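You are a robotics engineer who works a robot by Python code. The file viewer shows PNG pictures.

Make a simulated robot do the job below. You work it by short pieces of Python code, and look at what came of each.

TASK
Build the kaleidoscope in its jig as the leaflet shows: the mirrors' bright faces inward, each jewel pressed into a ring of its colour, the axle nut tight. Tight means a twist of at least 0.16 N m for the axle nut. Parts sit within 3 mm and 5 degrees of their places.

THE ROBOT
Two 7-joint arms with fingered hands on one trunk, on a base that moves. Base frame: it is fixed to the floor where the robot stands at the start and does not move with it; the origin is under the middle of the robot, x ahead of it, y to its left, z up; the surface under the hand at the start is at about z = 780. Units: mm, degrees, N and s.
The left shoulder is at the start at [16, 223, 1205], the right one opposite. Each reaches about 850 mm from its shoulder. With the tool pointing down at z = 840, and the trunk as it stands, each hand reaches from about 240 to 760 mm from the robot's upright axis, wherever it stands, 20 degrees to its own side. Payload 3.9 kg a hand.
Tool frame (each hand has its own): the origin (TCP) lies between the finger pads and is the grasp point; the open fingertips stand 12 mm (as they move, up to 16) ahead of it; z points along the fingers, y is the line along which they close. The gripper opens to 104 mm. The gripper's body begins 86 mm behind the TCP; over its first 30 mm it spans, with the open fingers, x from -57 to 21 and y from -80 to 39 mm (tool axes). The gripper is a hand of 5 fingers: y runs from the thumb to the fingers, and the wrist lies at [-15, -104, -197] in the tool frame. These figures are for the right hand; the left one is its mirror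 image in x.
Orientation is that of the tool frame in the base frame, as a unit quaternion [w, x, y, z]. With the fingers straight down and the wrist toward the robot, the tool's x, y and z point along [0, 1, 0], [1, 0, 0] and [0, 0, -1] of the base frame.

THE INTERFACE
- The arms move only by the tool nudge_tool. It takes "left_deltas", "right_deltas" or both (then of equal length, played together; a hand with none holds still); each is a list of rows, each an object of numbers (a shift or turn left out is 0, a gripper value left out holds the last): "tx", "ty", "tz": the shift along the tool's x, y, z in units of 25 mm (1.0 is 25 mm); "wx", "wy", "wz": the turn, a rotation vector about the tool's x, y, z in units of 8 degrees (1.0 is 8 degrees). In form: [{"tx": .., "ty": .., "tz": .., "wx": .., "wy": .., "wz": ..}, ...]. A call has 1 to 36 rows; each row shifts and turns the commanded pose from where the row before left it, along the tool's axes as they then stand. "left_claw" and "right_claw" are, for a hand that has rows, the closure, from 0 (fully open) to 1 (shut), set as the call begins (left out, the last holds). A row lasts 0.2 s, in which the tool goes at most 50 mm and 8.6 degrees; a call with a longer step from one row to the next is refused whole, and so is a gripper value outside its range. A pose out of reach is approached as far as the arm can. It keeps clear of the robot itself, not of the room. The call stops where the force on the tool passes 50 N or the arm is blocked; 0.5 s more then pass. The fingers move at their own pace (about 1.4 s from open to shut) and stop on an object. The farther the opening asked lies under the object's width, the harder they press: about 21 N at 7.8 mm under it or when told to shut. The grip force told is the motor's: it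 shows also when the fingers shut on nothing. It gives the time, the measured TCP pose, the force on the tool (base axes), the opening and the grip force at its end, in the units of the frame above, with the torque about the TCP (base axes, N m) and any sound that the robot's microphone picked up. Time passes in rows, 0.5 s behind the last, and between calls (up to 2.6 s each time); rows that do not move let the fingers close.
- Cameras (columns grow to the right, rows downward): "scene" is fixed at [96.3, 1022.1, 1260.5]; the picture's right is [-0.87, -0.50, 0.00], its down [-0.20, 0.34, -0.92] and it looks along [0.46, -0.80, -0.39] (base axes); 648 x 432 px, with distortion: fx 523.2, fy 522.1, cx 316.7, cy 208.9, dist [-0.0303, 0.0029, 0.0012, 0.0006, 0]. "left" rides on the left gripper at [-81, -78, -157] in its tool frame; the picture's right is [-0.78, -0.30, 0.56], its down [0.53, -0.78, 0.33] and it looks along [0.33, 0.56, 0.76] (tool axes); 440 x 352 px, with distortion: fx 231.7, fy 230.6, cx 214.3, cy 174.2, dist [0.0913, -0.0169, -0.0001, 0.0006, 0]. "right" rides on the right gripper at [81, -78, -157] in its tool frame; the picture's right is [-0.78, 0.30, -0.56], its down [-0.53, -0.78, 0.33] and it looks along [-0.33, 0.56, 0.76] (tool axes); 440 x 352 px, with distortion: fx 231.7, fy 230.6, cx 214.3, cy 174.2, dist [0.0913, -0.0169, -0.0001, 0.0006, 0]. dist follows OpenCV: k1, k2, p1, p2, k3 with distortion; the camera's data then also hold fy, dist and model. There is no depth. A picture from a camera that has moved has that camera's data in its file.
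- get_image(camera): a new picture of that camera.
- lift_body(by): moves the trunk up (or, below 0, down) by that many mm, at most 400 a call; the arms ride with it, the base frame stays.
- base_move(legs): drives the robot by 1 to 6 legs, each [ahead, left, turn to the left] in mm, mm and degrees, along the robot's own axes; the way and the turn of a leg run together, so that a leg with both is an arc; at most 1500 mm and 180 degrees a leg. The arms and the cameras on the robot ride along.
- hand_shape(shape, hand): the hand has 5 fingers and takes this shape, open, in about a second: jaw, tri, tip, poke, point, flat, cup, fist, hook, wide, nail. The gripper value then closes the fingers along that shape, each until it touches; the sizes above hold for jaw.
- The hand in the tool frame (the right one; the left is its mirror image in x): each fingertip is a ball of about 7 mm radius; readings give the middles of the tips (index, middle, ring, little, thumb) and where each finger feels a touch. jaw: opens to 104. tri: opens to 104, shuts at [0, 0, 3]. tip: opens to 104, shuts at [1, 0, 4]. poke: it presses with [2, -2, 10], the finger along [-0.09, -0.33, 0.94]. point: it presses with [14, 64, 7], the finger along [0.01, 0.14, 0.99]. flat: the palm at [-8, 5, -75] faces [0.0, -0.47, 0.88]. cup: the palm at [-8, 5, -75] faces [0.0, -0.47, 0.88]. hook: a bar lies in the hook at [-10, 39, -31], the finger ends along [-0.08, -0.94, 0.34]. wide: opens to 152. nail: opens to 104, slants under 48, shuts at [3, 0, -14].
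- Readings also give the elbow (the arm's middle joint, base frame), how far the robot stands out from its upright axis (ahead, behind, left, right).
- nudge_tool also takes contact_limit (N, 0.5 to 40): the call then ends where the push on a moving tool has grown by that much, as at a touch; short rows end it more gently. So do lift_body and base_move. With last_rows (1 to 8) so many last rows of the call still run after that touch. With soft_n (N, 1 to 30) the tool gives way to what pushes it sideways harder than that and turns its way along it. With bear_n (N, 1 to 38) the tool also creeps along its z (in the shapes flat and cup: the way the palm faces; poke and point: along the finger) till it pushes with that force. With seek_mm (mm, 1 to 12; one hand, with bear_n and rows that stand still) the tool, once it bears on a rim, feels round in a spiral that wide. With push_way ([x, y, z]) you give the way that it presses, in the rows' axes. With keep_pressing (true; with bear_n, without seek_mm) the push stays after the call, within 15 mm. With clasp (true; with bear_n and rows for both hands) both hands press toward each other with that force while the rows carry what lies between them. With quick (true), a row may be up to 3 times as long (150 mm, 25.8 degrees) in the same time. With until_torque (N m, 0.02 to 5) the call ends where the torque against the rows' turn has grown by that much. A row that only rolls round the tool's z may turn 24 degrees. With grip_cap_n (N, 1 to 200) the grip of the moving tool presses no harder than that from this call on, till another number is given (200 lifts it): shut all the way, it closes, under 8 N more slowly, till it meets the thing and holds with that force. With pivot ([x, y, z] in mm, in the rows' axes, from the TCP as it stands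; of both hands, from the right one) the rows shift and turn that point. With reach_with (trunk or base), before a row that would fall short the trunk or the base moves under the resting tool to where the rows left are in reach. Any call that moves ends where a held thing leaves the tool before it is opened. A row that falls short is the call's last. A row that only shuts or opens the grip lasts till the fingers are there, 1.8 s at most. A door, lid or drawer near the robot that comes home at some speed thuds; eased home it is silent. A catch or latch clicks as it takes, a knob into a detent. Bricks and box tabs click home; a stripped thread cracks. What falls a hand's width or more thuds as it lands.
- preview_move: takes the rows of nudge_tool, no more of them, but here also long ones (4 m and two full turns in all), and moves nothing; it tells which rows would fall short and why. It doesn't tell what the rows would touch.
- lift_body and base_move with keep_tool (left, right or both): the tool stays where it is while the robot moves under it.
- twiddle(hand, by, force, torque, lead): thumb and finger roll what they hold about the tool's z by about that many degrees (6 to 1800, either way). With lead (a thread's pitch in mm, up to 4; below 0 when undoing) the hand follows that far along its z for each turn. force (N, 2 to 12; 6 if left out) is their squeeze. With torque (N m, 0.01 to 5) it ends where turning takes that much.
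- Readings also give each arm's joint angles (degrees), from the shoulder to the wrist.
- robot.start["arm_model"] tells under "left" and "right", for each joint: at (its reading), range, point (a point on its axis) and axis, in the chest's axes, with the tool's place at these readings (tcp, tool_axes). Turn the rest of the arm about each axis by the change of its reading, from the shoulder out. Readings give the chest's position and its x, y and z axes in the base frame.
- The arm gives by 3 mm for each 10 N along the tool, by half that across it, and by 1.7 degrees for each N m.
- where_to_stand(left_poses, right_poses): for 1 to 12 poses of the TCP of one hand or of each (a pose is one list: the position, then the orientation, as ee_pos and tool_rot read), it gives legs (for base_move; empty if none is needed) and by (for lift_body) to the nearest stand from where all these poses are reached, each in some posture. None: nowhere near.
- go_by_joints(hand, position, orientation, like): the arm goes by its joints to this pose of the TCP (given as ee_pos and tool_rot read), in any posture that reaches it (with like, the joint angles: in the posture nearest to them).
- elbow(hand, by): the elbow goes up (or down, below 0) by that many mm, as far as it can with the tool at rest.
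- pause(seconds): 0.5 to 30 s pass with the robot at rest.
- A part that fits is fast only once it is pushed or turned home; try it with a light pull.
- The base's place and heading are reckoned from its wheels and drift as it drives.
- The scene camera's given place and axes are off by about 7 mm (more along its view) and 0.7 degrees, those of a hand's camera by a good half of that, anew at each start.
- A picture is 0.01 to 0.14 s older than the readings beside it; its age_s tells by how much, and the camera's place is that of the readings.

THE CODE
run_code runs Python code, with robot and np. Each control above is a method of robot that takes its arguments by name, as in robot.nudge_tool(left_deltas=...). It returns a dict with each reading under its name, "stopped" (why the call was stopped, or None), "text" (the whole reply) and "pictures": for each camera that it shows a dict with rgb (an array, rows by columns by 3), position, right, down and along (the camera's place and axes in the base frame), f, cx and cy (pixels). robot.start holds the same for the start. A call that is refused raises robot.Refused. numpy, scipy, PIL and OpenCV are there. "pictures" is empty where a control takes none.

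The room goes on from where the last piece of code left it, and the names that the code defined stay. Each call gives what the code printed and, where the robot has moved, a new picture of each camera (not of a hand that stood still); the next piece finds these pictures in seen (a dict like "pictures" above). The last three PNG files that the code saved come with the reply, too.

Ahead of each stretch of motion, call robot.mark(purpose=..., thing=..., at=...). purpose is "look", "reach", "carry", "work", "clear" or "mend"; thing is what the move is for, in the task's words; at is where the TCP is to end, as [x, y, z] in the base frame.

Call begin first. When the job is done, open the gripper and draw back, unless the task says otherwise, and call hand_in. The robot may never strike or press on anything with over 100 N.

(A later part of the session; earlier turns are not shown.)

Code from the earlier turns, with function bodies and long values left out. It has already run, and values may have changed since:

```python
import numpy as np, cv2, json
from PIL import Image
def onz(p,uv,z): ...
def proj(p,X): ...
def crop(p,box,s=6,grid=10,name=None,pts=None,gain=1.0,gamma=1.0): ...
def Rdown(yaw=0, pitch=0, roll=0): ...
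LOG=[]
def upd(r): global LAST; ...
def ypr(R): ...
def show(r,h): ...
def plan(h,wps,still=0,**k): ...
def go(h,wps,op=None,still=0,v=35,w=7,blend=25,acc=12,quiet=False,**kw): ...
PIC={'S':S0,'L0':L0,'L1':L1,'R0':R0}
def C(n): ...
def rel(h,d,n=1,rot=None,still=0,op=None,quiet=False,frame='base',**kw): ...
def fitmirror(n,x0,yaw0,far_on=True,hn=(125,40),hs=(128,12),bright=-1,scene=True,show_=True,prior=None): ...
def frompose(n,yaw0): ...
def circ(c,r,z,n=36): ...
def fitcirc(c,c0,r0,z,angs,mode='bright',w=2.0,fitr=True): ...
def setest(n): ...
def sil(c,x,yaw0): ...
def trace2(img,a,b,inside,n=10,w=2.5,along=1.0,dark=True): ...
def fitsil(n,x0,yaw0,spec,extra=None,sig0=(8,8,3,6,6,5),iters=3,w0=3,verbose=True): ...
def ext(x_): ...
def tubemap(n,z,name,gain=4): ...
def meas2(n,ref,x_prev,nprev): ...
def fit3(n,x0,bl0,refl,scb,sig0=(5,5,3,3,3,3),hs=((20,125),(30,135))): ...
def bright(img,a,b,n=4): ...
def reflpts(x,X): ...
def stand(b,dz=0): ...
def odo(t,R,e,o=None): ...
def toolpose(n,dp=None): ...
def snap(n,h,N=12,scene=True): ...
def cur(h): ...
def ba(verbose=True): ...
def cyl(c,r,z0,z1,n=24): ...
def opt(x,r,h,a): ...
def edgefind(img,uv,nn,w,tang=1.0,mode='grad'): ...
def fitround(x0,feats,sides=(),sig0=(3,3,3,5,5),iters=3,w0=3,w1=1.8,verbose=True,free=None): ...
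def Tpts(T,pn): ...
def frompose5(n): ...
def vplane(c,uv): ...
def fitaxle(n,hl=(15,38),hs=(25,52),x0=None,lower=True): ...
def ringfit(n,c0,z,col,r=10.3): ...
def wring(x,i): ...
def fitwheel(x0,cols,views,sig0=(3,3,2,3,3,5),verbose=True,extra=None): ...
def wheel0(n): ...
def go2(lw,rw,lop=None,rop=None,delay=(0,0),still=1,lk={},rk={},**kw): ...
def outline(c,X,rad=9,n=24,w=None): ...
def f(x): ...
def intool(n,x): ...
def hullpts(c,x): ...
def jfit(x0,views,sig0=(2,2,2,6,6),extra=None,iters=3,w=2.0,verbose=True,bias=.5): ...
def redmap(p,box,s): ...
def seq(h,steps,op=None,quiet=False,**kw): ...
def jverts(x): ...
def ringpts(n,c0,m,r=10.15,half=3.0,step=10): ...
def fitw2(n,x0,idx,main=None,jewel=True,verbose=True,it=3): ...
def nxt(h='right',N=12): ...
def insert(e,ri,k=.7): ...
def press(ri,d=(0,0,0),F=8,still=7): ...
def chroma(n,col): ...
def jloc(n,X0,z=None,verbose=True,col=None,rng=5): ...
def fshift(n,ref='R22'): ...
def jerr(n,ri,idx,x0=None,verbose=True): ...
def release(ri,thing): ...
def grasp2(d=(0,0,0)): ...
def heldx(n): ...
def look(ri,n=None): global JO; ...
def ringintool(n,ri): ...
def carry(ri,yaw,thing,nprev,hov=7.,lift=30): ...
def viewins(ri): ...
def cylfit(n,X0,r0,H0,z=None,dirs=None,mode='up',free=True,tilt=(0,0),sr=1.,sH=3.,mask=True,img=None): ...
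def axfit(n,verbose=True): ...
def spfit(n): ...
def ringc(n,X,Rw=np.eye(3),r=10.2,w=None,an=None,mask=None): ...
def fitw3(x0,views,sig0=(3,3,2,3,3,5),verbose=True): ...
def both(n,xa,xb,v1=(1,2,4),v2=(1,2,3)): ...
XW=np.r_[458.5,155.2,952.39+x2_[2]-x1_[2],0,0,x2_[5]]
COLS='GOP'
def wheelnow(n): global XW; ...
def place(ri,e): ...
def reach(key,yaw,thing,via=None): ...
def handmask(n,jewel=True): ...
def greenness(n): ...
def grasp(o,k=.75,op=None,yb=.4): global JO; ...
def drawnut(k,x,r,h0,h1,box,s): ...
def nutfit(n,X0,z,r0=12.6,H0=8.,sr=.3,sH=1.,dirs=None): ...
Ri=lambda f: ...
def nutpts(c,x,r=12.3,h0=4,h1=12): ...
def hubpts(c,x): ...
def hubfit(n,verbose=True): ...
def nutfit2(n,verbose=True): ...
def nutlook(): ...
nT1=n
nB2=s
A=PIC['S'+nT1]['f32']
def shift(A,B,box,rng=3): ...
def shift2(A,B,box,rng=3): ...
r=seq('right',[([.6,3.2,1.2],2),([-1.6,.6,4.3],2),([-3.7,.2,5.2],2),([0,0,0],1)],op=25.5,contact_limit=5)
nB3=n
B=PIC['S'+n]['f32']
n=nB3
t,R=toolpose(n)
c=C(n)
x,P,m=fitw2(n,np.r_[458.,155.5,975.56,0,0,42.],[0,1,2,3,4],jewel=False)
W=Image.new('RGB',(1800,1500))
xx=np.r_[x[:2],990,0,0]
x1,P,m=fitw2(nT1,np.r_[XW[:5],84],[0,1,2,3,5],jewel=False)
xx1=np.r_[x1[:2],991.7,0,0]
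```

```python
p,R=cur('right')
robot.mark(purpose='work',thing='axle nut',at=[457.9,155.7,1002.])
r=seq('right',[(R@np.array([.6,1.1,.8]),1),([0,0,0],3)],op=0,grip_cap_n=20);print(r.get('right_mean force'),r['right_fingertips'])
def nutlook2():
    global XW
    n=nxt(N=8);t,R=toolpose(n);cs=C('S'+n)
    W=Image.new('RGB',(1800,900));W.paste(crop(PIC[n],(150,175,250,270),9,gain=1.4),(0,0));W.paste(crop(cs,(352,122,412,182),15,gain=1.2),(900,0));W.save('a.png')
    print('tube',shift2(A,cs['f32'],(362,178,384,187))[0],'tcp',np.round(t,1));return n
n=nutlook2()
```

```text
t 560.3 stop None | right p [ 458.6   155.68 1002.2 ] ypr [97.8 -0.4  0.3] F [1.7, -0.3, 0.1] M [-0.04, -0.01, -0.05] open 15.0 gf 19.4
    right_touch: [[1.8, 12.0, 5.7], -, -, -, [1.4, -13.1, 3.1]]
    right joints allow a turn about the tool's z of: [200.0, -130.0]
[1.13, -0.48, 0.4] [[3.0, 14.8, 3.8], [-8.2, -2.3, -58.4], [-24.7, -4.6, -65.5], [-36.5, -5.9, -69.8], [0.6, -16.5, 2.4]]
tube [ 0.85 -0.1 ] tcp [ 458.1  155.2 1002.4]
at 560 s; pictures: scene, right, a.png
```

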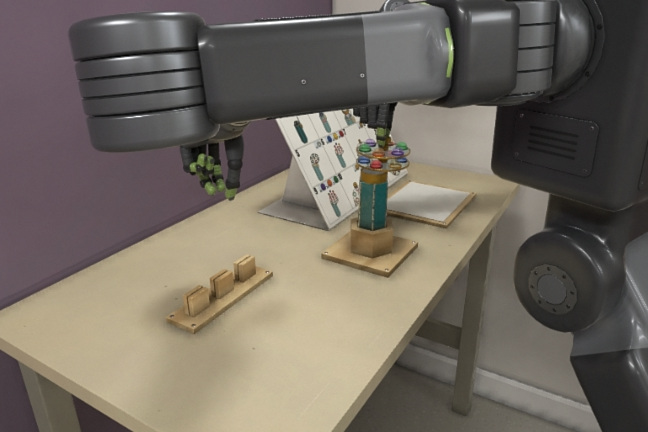

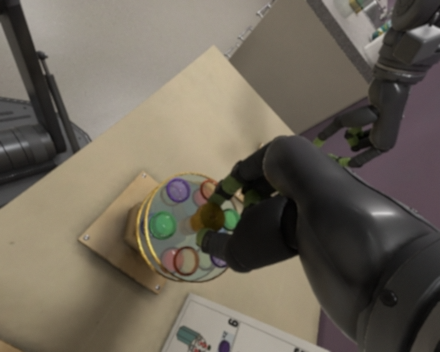

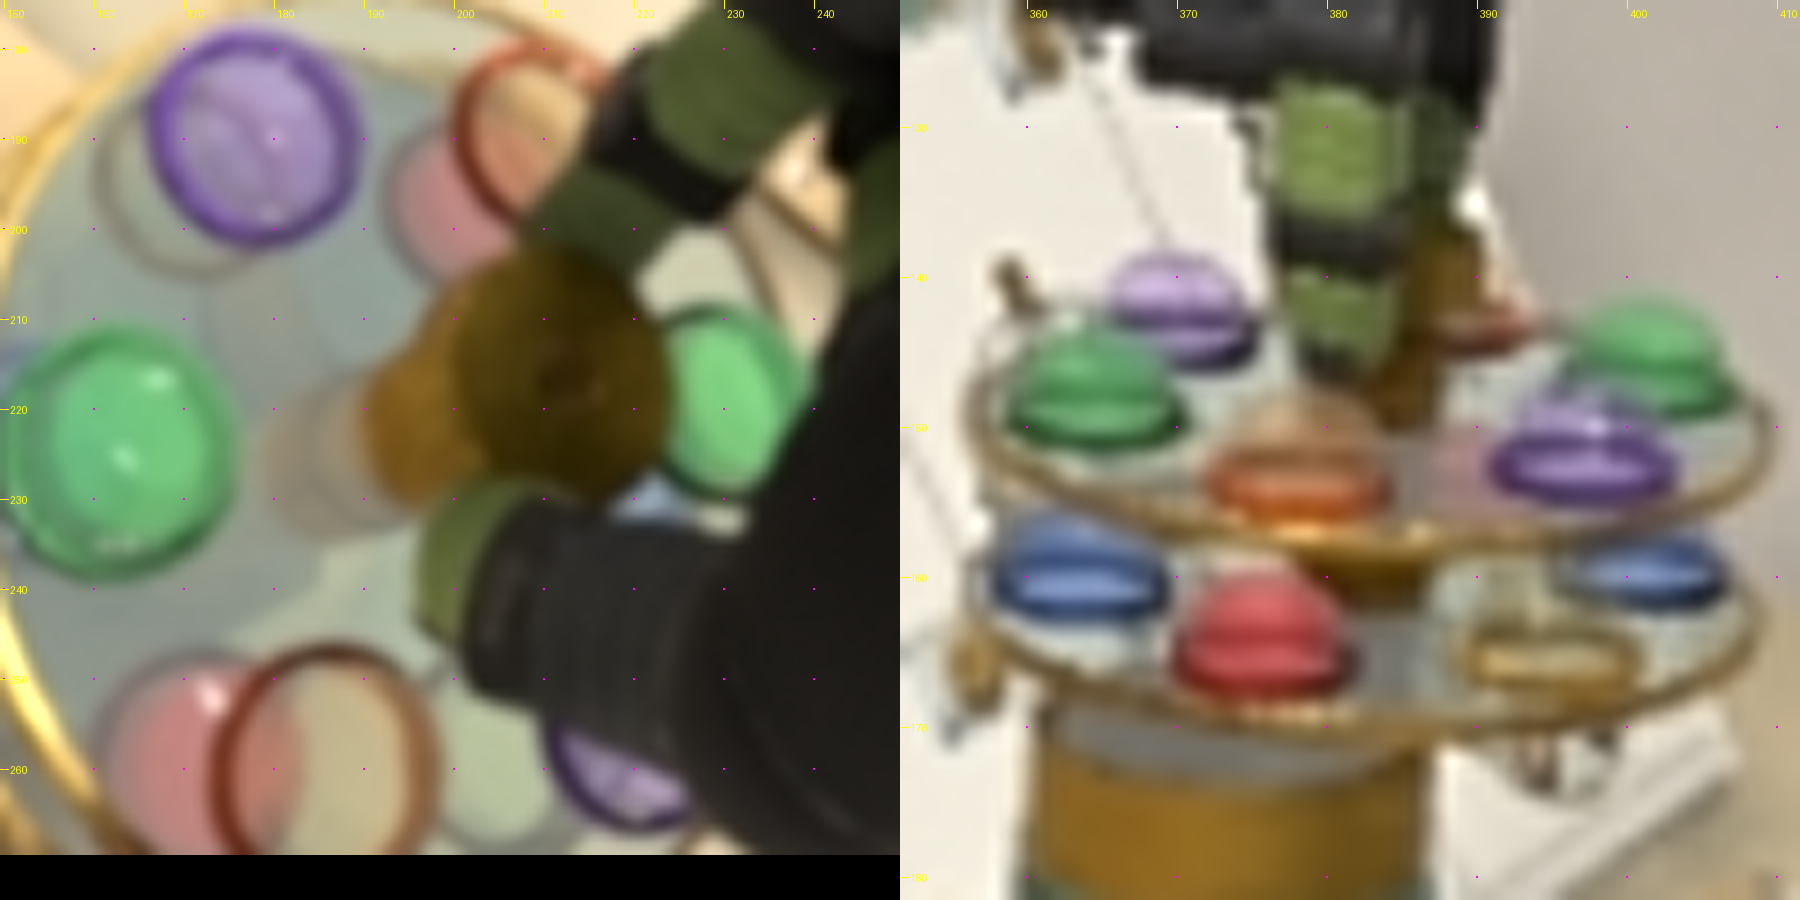

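```python
r=upd(robot.nudge_tool(right_deltas=[{'wz':.375}]*16,until_torque=0.2,pivot=[1.2,0,0]));show(r,'right');print(r['right_fingertips'],r.get('heard'))
n=nutlook2()
```

```text
t 564.1 stop stopped in row 11 (right hand): the torque grew by the amount asked; the commanded pose is now the measured one | right p [ 461.72  154.21 1002.7 ] ypr [66.8 -0.4  0.2] F [5.9, -2.6, 1.0] M [0.08, -0.03, 0.24] open 15.7 gf 20.2
    right_touch: [[2.9, 11.2, 3.8], -, -, -, [2.4, -12.4, 3.0]]
    right joints allow a turn about the tool's z of: [170.0, -160.0]
    stopped in row 11 (right hand): the torque grew by the amount asked; the commanded pose is now the measured one
[[3.0, 14.8, 3.8], [-8.2, -2.3, -58.4], [-25.8, -3.6, -66.3], [-37.0, -5.9, -71.8], [1.3, -15.7, 2.7]] None
tube [ 0.15 -0.05] tcp [ 461.7  153.8 1002.3]
at 564 s; pictures: scene, right, a.png
```

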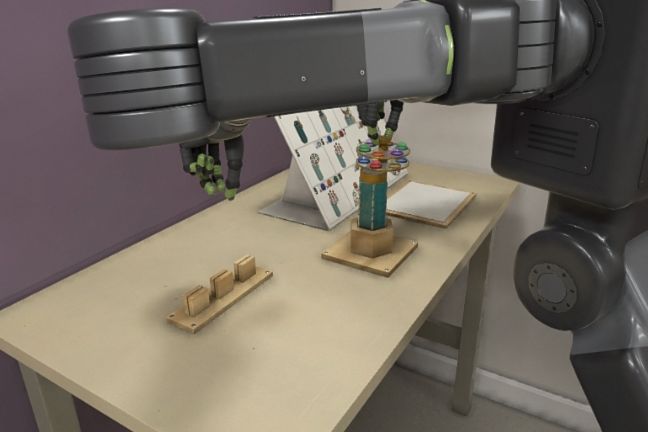

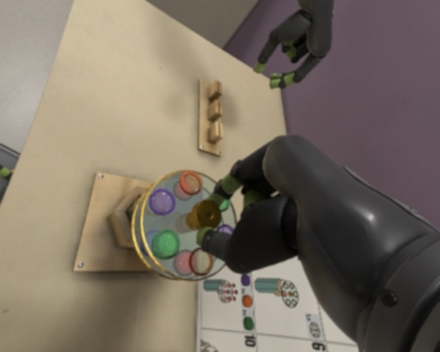

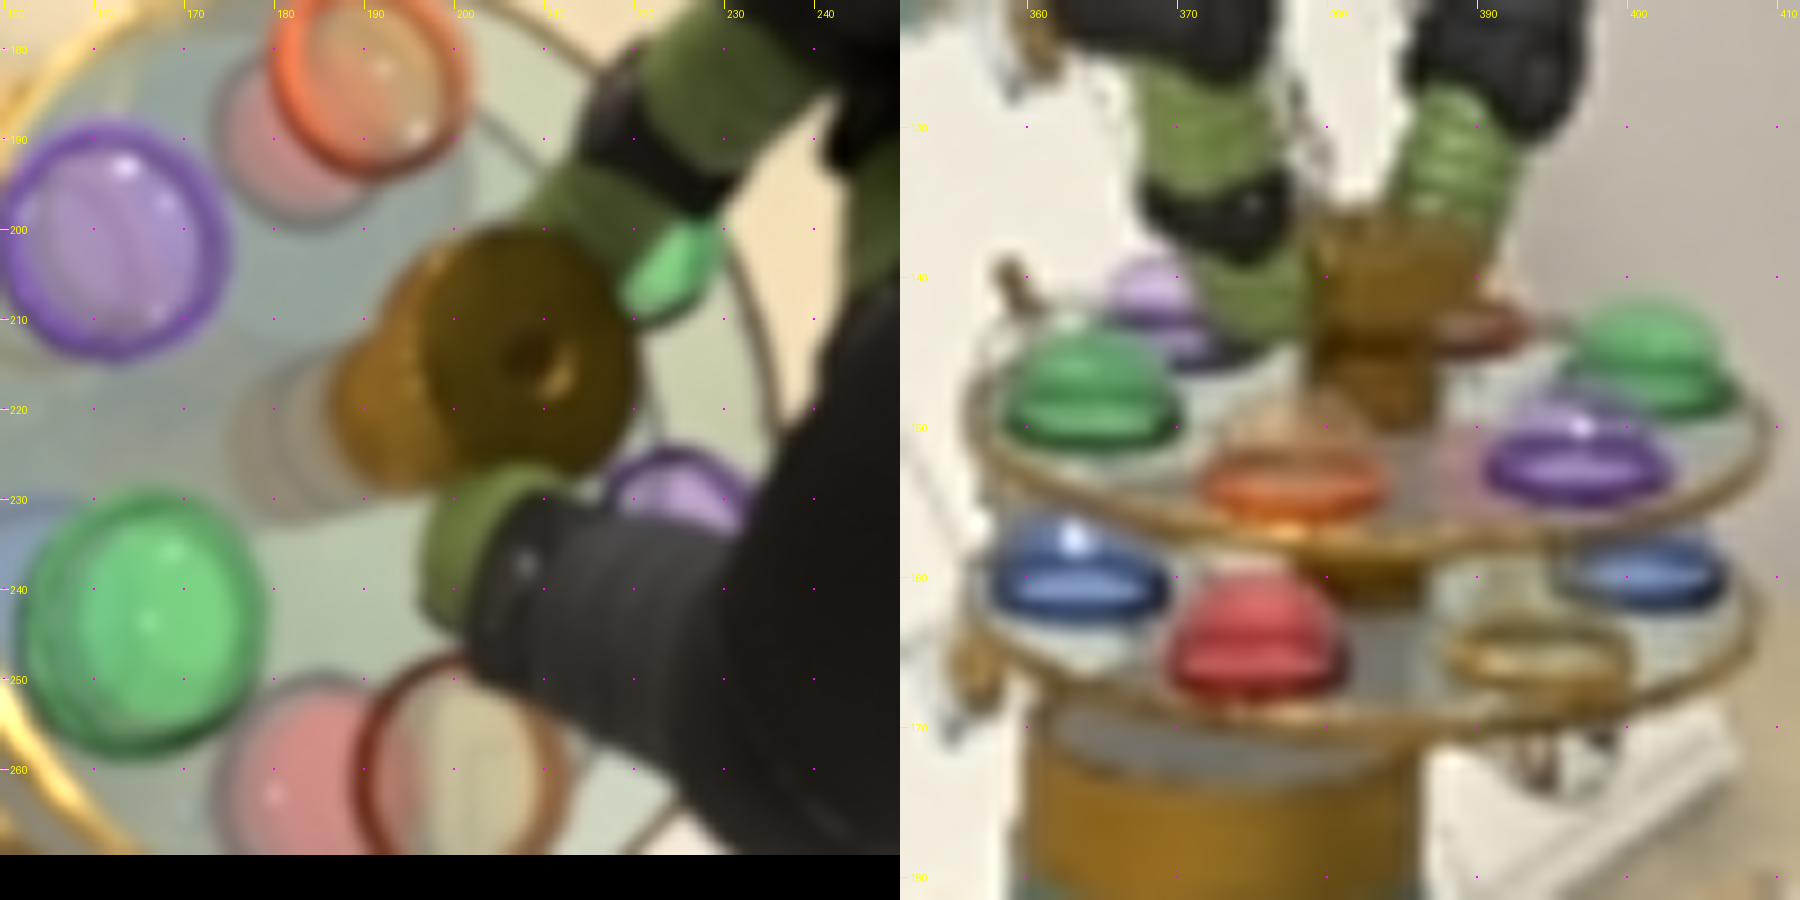

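```python
nTq=n;Ms=[];Fs=[]
for i in range(8):
    g=robot.get_image(camera='right')
    if 'right_moment' in g: Ms.append(g['right_moment']);Fs.append(g['right_wrist_force'])
print(Ms,Fs,list(g.keys())[:12])
t,R=toolpose(n);x,P,m=fitw2(n,np.r_[457.5,155.5,975.56,0,0,40.],[0,1,2,3,4],jewel=False)
M=np.mean(Ms,0) if Ms else np.array(r['right_moment']);F=np.mean(Fs,0) if Fs else np.array(r['right_wrist_force']);d=(t[:2]-x[:2])/1000
print('axis in tool',np.round(R.T@(np.r_[x[:2],990]-t),1),'torque about axle %.3f'%(M[2]+d[0]*F[1]-d[1]*F[0]))
print('free-air Mz',[l['right_moment'][2] for l in LOG[-60:] if 'right_wrist_force' in l and np.linalg.norm(l['right_wrist_force'])<.8])
```

```text
[] [] ['stopped', 'text', 'taken', 'pictures']
wheel [456.46 156.08 975.56   0.     0.    38.32] {0: (7, 10.32, 0.2), 1: (35, 10.31, 0.21), 2: (33, 10.32, 0.17), 3: (23, 10.42, 0.28), 4: (27, 10.27, 0.16)}
axis in tool [ 5.6 -0.1 12.3] torque about axle 0.240
free-air Mz [0.02, -0.01, -0.02, -0.01, 0.01, -0.02, 0.02, 0.02, 0.0, 0.0, 0.01, 0.01, 0.01, -0.01, -0.01, 0.03, 0.0, 0.04]
at 564 s; pictures: none, as the robot has not moved
```

```python
XW=np.r_[458.,155.3,975.56,0,0,39.]
p,R=cur('right');tgt=wring(XW,5)*[1,1,0]+[0,0,1004.5]-R@np.array([.5,-1.1,0])
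robot.mark(purpose='mend',thing='purple jewel',at=[round(float(tgt[0]),1),round(float(tgt[1]),1),998.])
d=tgt-p
r=seq('right',[([0,0,0],2),([d[0]*.15,d[1]*.15,d[2]+1.5],1),([d[0]*.6,d[1]*.6,0],2),([d[0]*.25,d[1]*.25,-1.5],1),([0,0,0],1)],op=23);print(r.get('heard'))
def over(ri,idx=(0,1,2,3,4,5)):
    global XW
    n=nxt(N=8);t,R=toolpose(n)
    x,ob=fitwheel(XW,COLS,{'S'+n:[i for i in range(6) if i!=ri]},sig0=(.5,.5,.3,1,1,5),verbose=False);XW[5]=x[5]
    x,P,m=fitw2(n,XW,list(idx),main=ri,jewel=False);o=R.T@(wring(x,ri)-t);print('scene az %.1f'%XW[5],'ring in tool',np.round(o,1),'tube',shift2(A,PIC['S'+n]['f32'],(362,178,384,187))[0])
    W=Image.new('RGB',(1800,900));W.paste(crop(PIC[n],(150,170,250,270),9,gain=1.3,pts=P),(0,0));W.paste(crop(PIC['S'+n],(352,122,412,182),15,gain=1.2),(900,0));W.save('a.png')
    return n,o,R
n,o,R=over(5)
```

```text
t 567.0 stop None | right p [ 490.31  143.75 1003.1 ] ypr [66.9 -0.5 -0. ] F [-0.4, -0.1, 0.1] M [-0.01, 0.02, -0.03] open 23.5 gf 0.2
    right joints allow a turn about the tool's z of: [180.0, -150.0]
None
wheel [458.13 154.71 975.56   0.     0.    40.62] {0: (22, 10.25, 0.23), 1: (36, 10.21, 0.35), 2: (32, 10.25, 0.18), 3: (12, 9.81, 0.32), 4: (33, 10.36, 0.23), 5: (23, 10.34, 0.11)}
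scene az 41.7 ring in tool [-1.7 -0.2 22.1] tube [-0.1 -0.1]
at 567 s; pictures: scene, right, a.png
```

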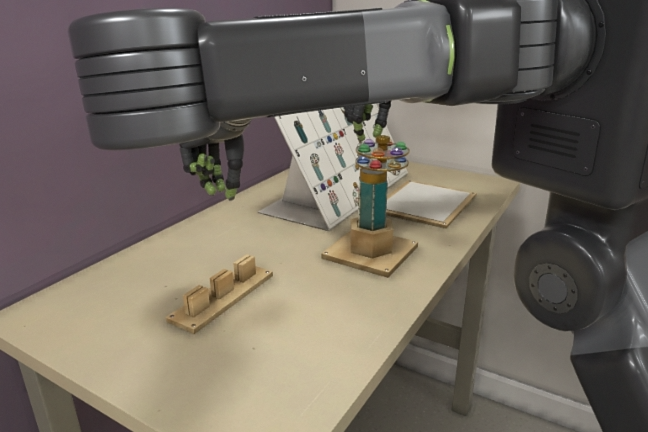

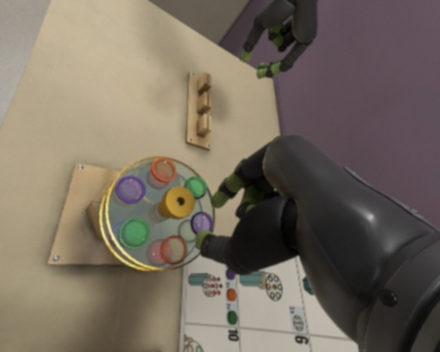

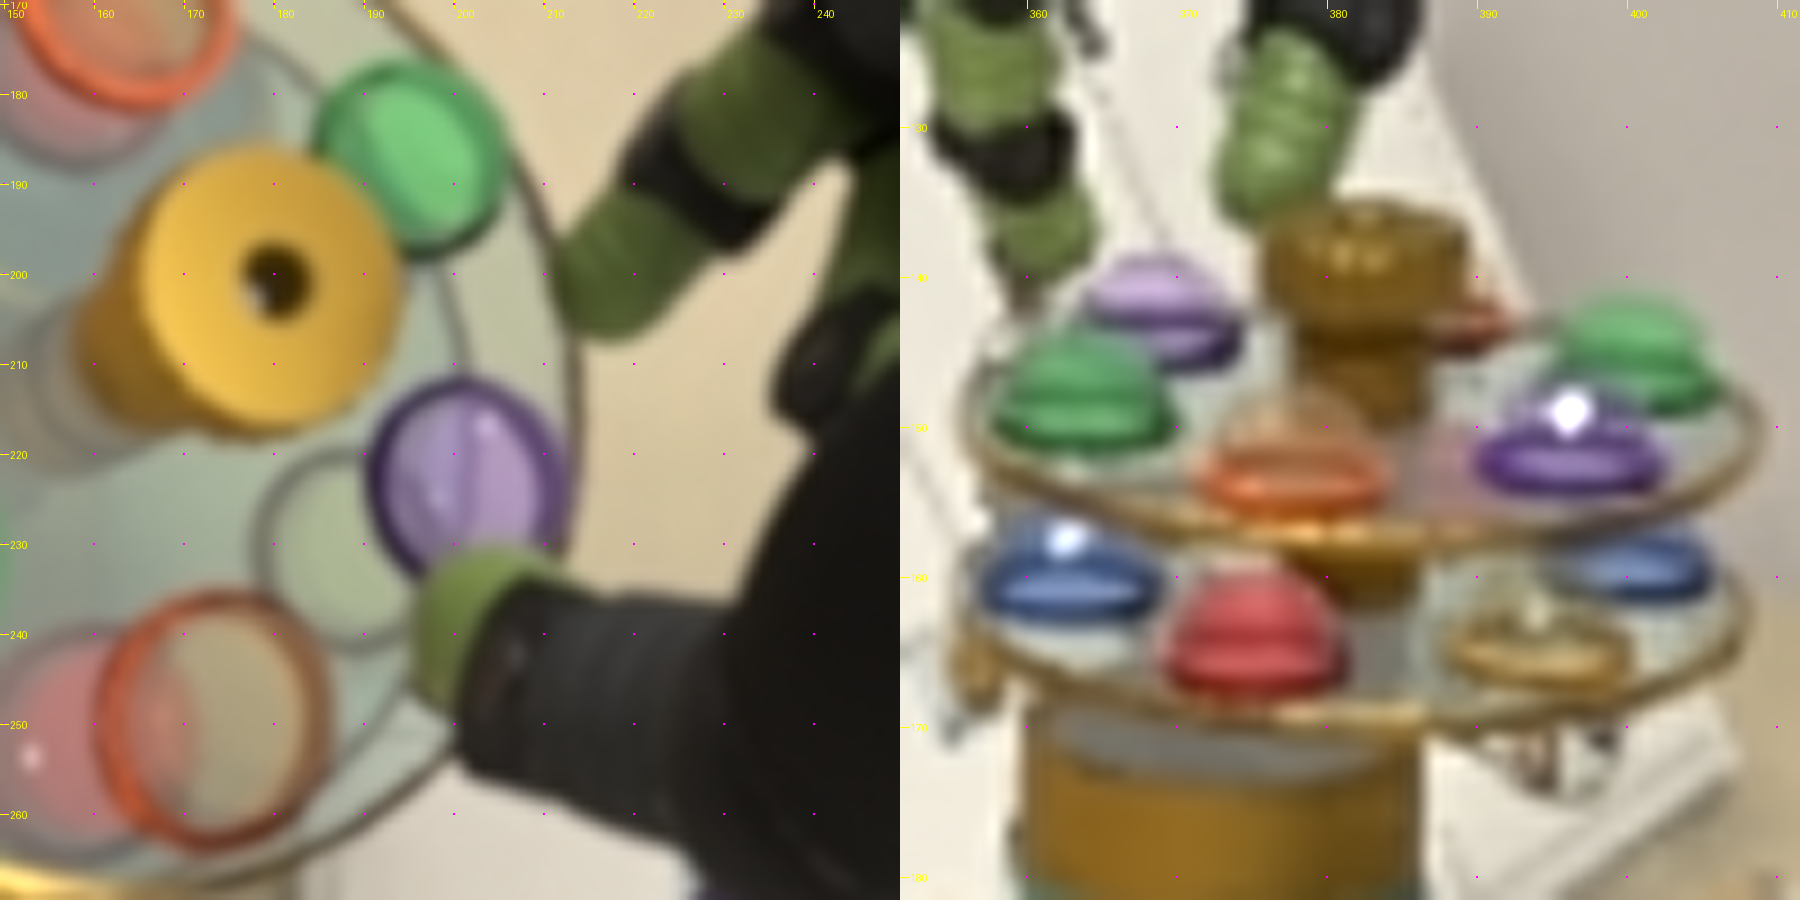

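```python
def repress(ri,o,R,k=.7):
    r=rel('right',R@np.array([o[0]-.5,o[1]+1.1,0])*k+[0,0,-max(o[2]-22.5,0)*.7],n=1,still=6,op=0,bear_n=9,grip_cap_n=8)
    n=nxt(N=6);cs=C('S'+n)
    W=Image.new('RGB',(1700,900));W.paste(crop(PIC[n],(168,188,238,258),11,gain=1.3),(0,0));W.paste(crop(cs,(352,122,412,182),15,gain=1.2),(790,0));W.save('b.png')
    print('heard',r.get('heard'),'mean',r.get('right_mean force'));return r
r=repress(5,o,R)
```

```text
t 568.9 stop None | right p [492.12 142.26 998.7 ] ypr [66.8 -0.6 -0.1] F [-0.9, -0.9, 9.9] M [-0.08, 0.03, 0.01] open 0.1 gf 5.2
    right joints allow a turn about the tool's z of: [180.0, -150.0]
heard None mean [-0.28, -0.41, 3.03]
at 569 s; pictures: scene, right, b.png
```

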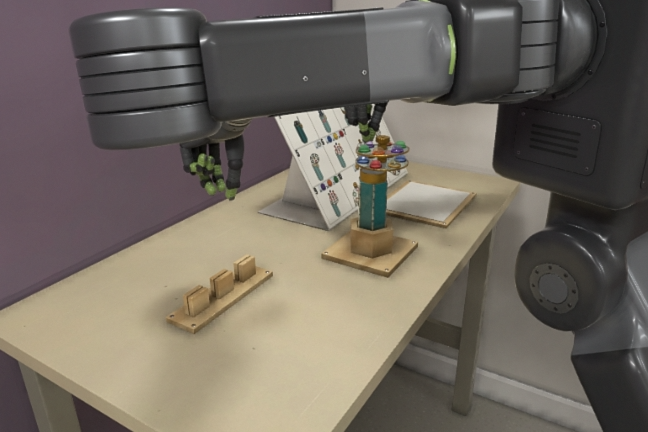

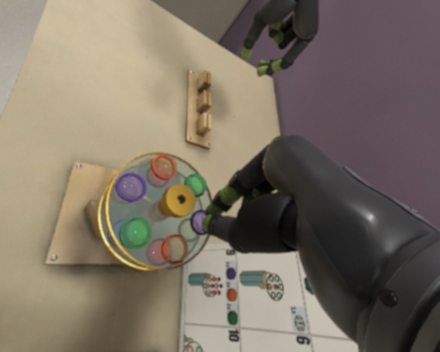

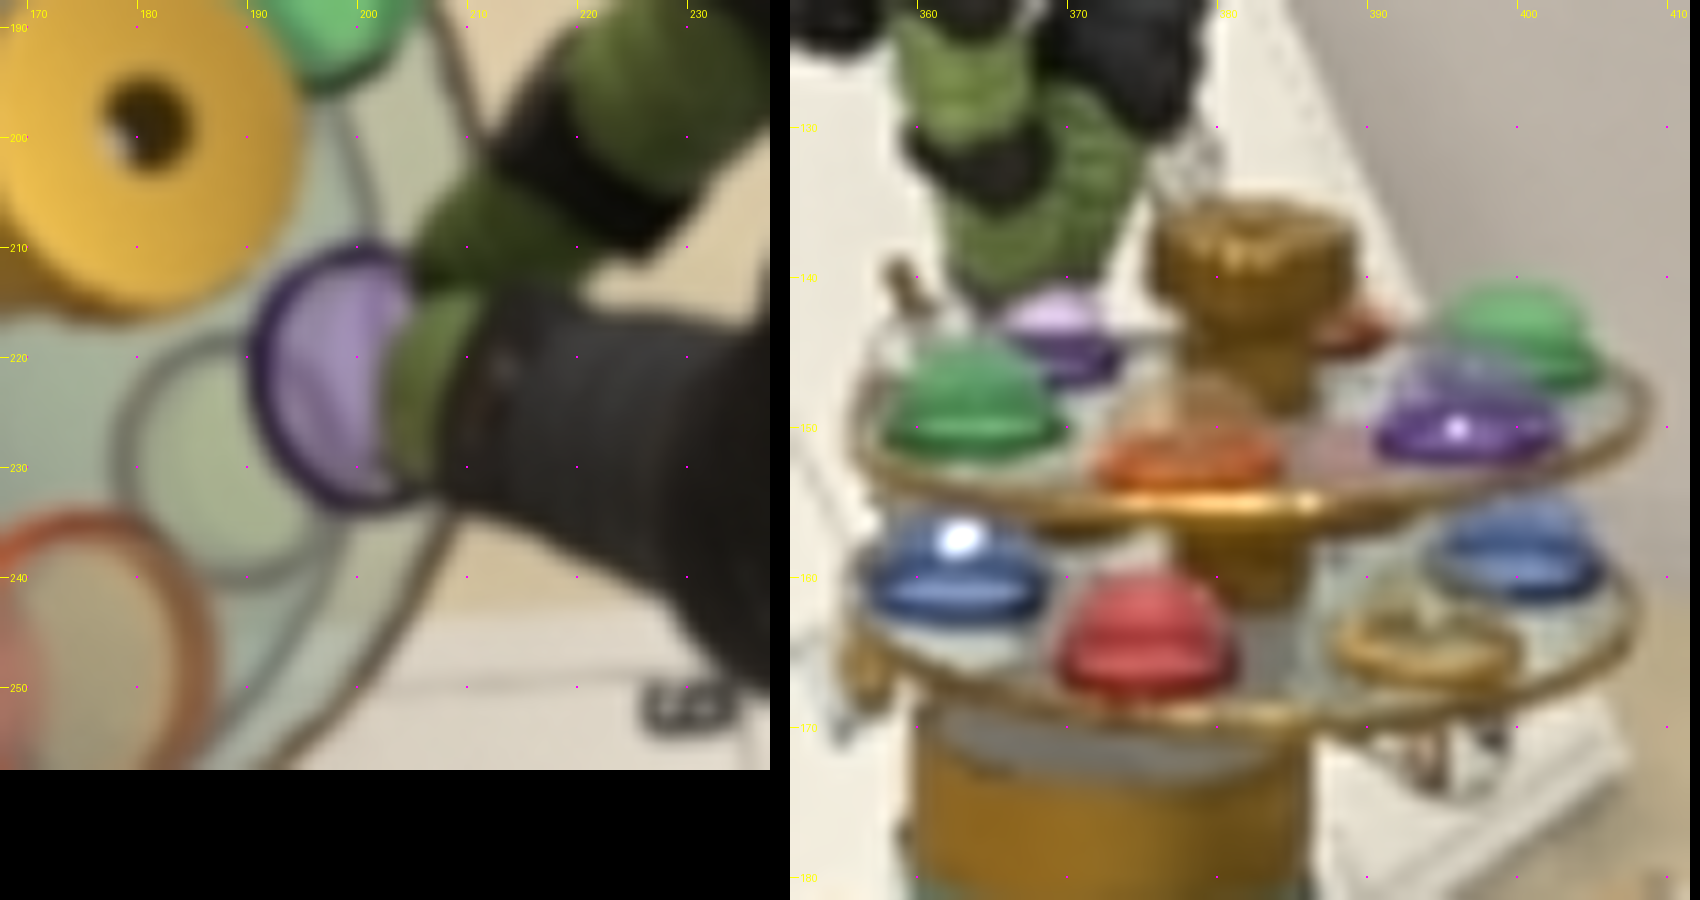

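```python
def hop(ri,yaw,thing,cross=False):
    p,R=cur('right');Rg=Rdown(yaw,0,0);tgt=wring(XW,ri)*[1,1,0]+[0,0,1008.5]-Rg@np.array([.5,-1.1,0])
    robot.mark(purpose='mend',thing=thing,at=[round(float(tgt[0]),1),round(float(tgt[1]),1),998.])
    h=1030. if cross else 1013.
    wps=[(np.r_[p[:2],h],R),(np.r_[tgt[:2],h],Rg),(tgt,Rg)]
    tx=robot.preview_move(right_deltas=plan('right',wps,v=20,w=8,blend=6,acc=8))['text']
    if not tx.startswith('every row'): print(tx);return None,None,None
    r=go('right',wps,v=20,w=8,blend=6,acc=8,still=1)
    return over(ri)
XW[5]=41.
n,o,R=hop(4,14,'orange jewel')
```

```text
t 571.7 stop None | right p [ 466.17  123.64 1003.9 ] ypr [13.9  0.4 -0. ] F [-0.3, -0.3, -0.5] M [0.0, 0.02, 0.02] open 0.1 gf 8.0
    right joints allow a turn about the tool's z of: [150.0, -210.0]
wheel [457.64 154.78 975.56   0.     0.    42.58] {0: (26, 10.41, 0.38), 1: (33, 10.18, 0.24), 2: (30, 10.08, 0.2), 3: (28, 10.33, 0.25), 4: (23, 10.31, 0.2), 5: (24, 10.21, 0.17)}
scene az 42.1 ring in tool [-3.1 -0.9 23.3] tube [-0.  -0.1]
at 572 s; pictures: scene, right, a.png
```

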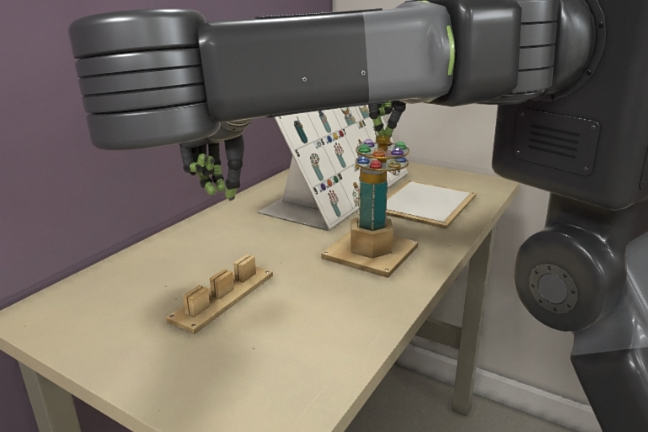

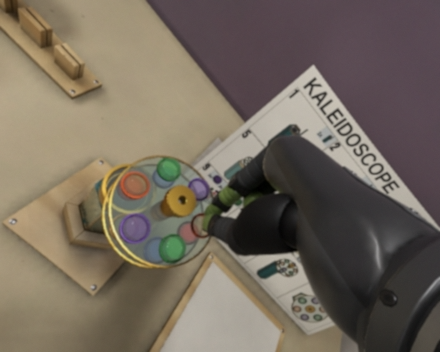

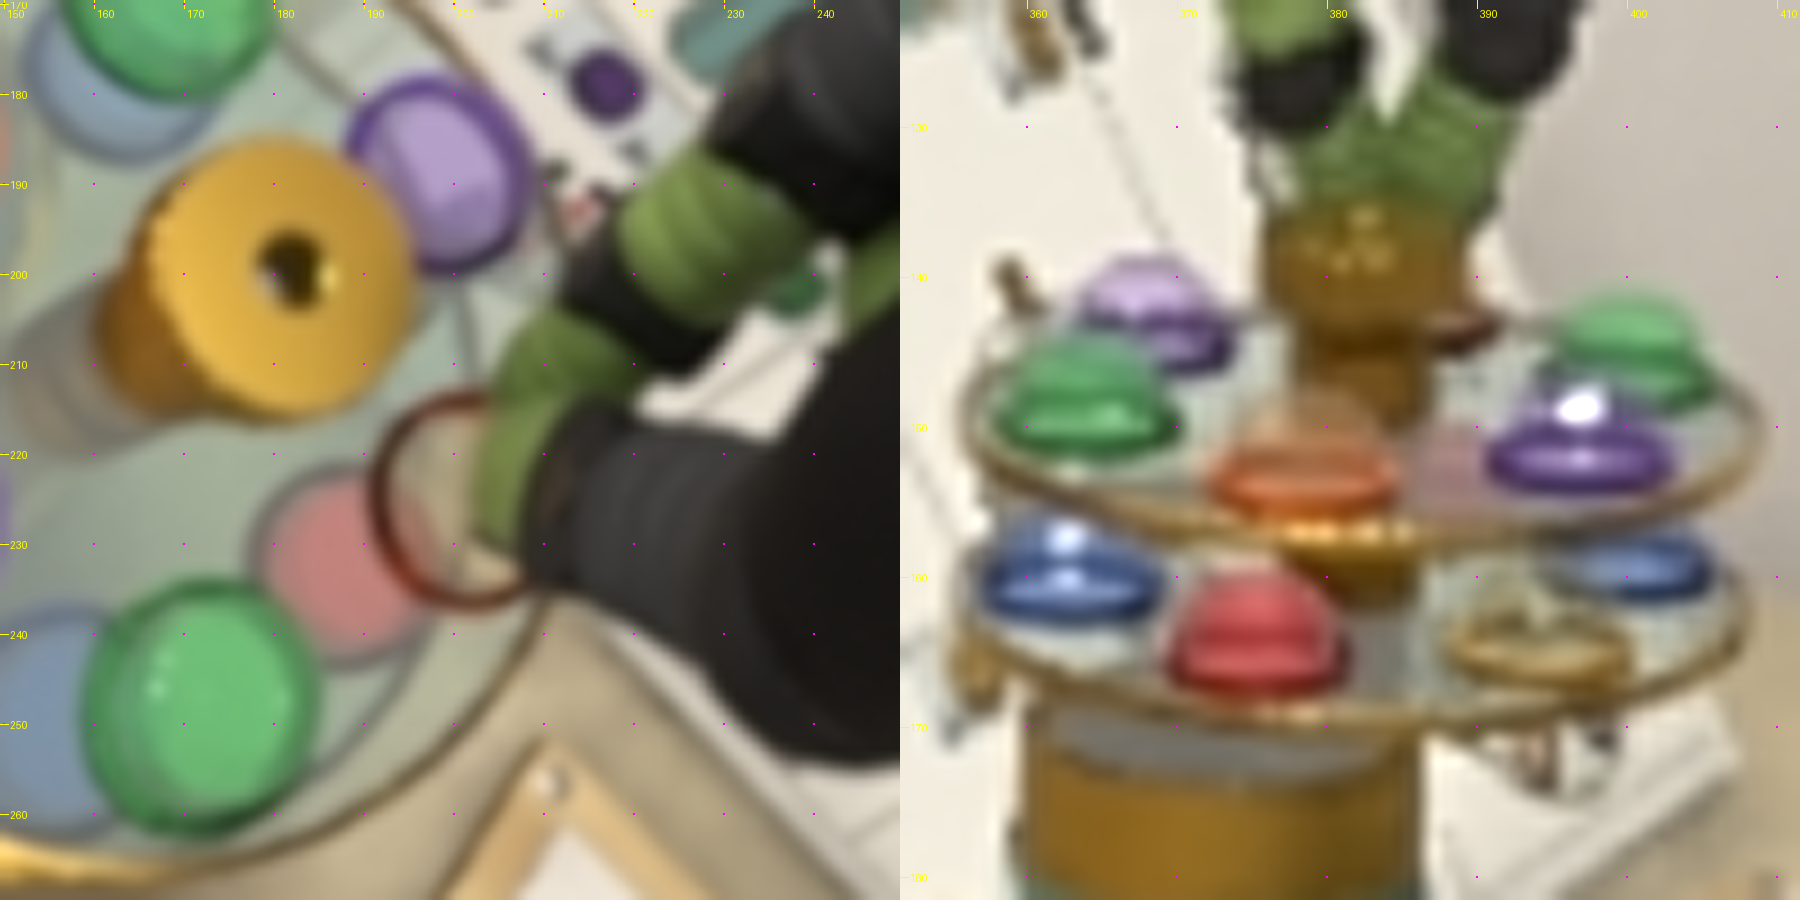

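```python
r=repress(4,o,R,k=.65)
```

```text
t 573.3 stop None | right p [467.29 121.45 997.3 ] ypr [13.8  0.1 -0.2] F [-1.7, -0.8, 9.5] M [0.0, 0.06, -0.03] open 0.1 gf 5.3
    right_touch: [-, -, -, -, [0.7, -4.6, 7.9]]
    right joints allow a turn about the tool's z of: [120.0, -210.0]
    heard: snap
heard snap mean [-0.97, -0.63, 7.45]
at 573 s; pictures: scene, right, b.png
```

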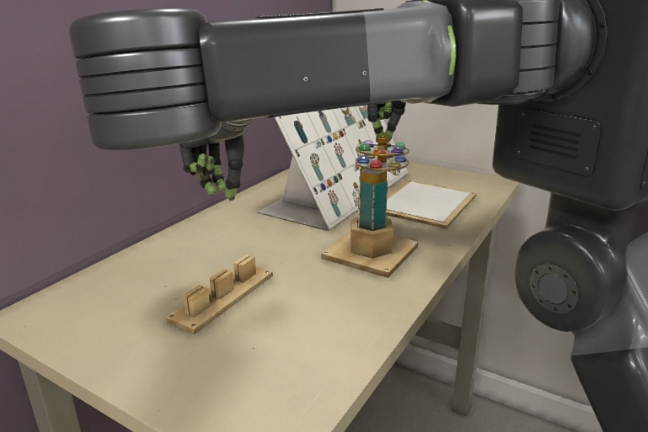

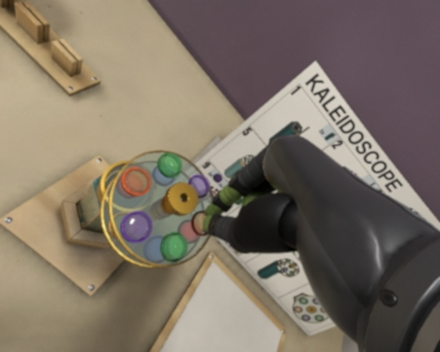

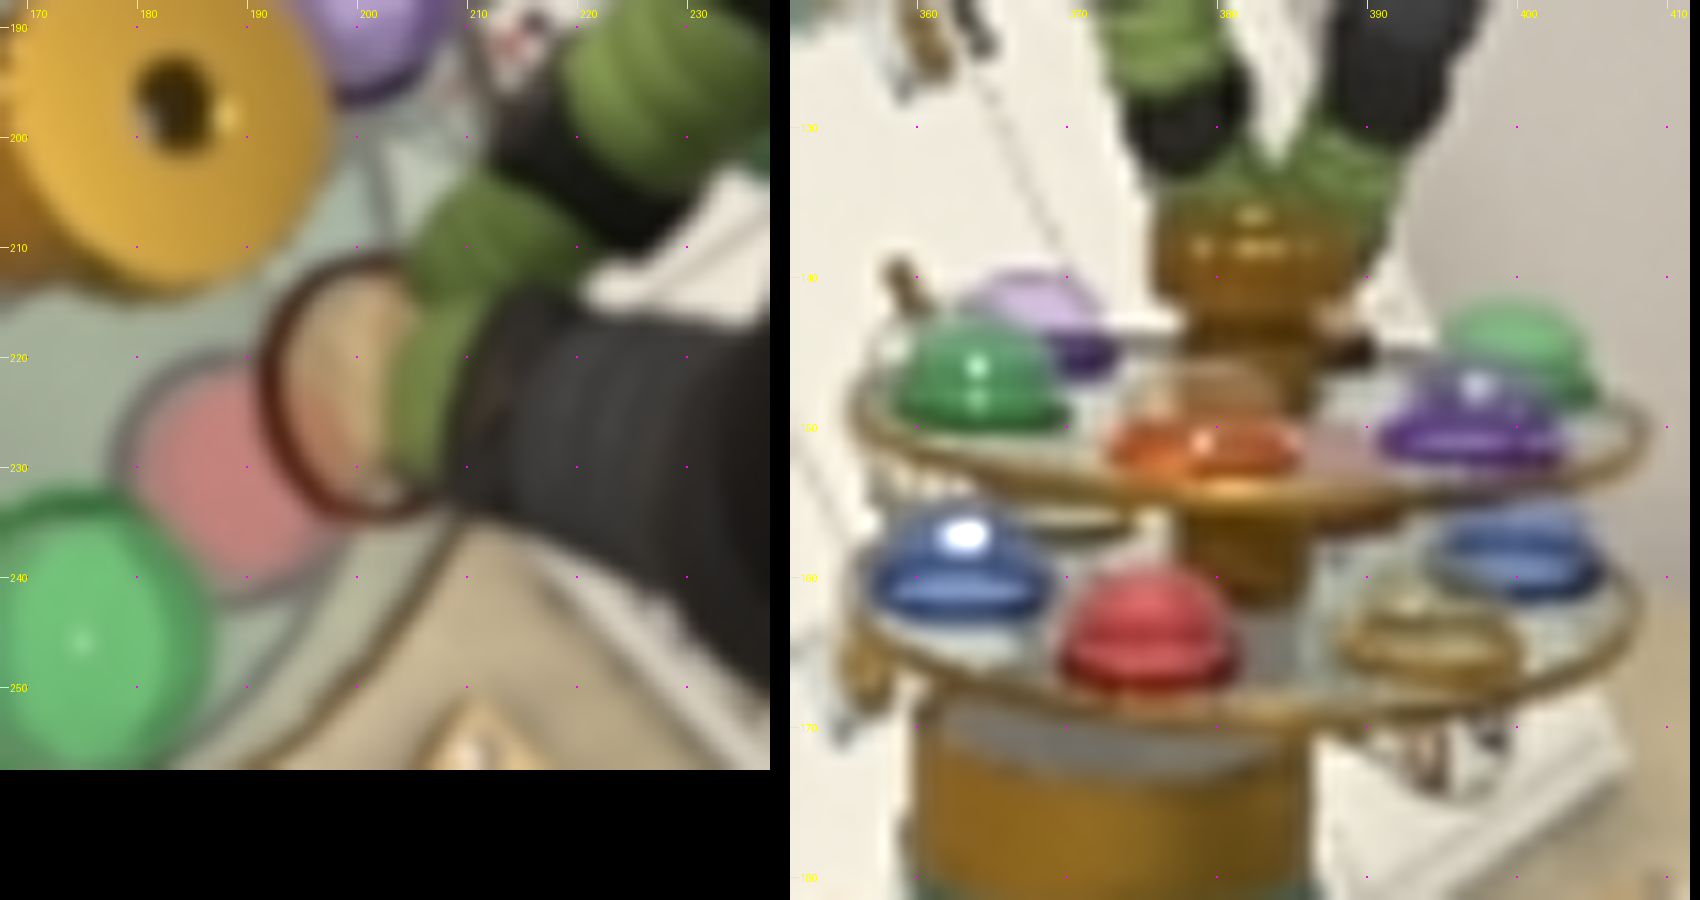

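```python
XW[5]=43.
n,o,R=hop(3,-35,'green jewel')
if n and abs(o[0])<5 and abs(o[1]+1.1)<3.5: r=repress(3,o,R,k=.65)
```

```text
t 575.6 stop None | right p [ 433.13  128.87 1004.7 ] ypr [-35.3   0.4  -0.2] F [-0.1, -0.1, 0.7] M [0.0, 0.02, 0.0] open 0.1 gf 8.5
    right joints allow a turn about the tool's z of: [90.0, -270.0]
wheel [458.2  154.22 975.56   0.     0.    44.21] {0: (30, 10.39, 0.29), 1: (30, 10.29, 0.25), 2: (35, 10.29, 0.18), 3: (23, 10.31, 0.21), 4: (24, 10.18, 0.24), 5: (33, 10.32, 0.22)}
scene az 46.3 ring in tool [ 1.4 -0.1 23.9] tube [-0. -0.]
Traceback (most recent call last):
  File "code256", line 2, in <module>
    n,o,R=hop(3,-35,'green jewel')
          ~~~^^^^^^^^^^^^^^^^^^^^^
  File "code254", line 9, in hop
    return over(ri)
  File "code252", line 11, in over
    W=Image.new('RGB',(1800,900));W.paste(crop(PIC[n],(150,170,250,270),9,gain=1.3,pts=P),(0,0));W.paste(crop(PIC['S'+n],(352,122,412,182),15,gain=1.2),(900,0));W.save('a.png')
                                          ~~~~^^^^^^^^^^^^^^^^^^^^^^^^^^^^^^^^^^^^^^^^^^^
  File "code2", line 54, in crop
    for u,v in np.array(pts).reshape(-1,2):
               ~~~~~~~~~~~~~~~~~~~~~^^^^^^
ValueError: cannot reshape array of size 525 into shape (2)
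at 576 s; pictures: scene, right
```

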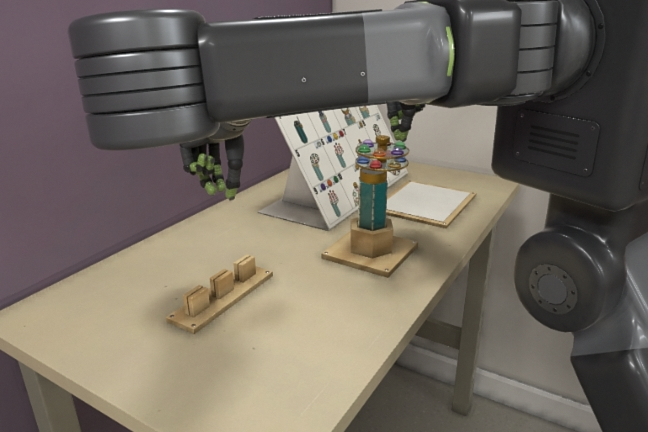

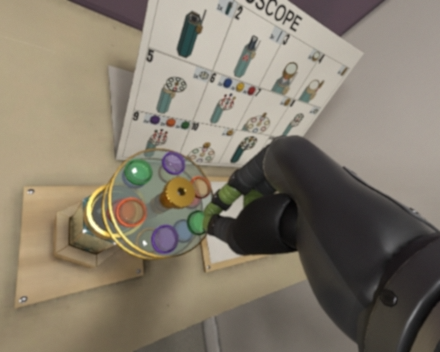

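```python
def over(ri,idx=(0,1,2,3,4,5)):
    global XW
    n=nxt(N=8);t,R=toolpose(n)
    x,P,m=fitw2(n,XW,list(idx),main=ri,jewel=False);o=R.T@(wring(x,ri)-t);XW[5]=x[5];print('ring in tool',np.round(o,1),'tube',shift2(A,PIC['S'+n]['f32'],(362,178,384,187))[0])
    W=Image.new('RGB',(1800,900));W.paste(crop(PIC[n],(150,170,250,270),9,gain=1.3,pts=proj(C(n),P)),(0,0));W.paste(crop(PIC['S'+n],(352,122,412,182),15,gain=1.2),(900,0));W.save('a.png')
    return n,o,R
n,o,R=over(3)
if abs(o[0])<5 and abs(o[1]+1.1)<3.5: r=repress(3,o,R,k=.65)
```

```text
wheel [458.21 154.22 975.56   0.     0.    44.21] {0: (30, 10.4, 0.3), 1: (30, 10.29, 0.24), 2: (35, 10.29, 0.18), 3: (23, 10.31, 0.21), 4: (24, 10.18, 0.24), 5: (33, 10.32, 0.23)}
ring in tool [ 1.4 -0.1 23.9] tube [-0. -0.]
t 577.1 stop None | right p [433.33 128.67 998.1 ] ypr [-35.3   0.2  -0.2] F [-1.2, -1.2, 8.4] M [0.01, 0.0, 0.01] open 0.1 gf 4.7
    right joints allow a turn about the tool's z of: [60.0, -270.0]
heard None mean [-0.49, -0.2, 6.92]
at 577 s; pictures: scene, right, a.png, b.png
```

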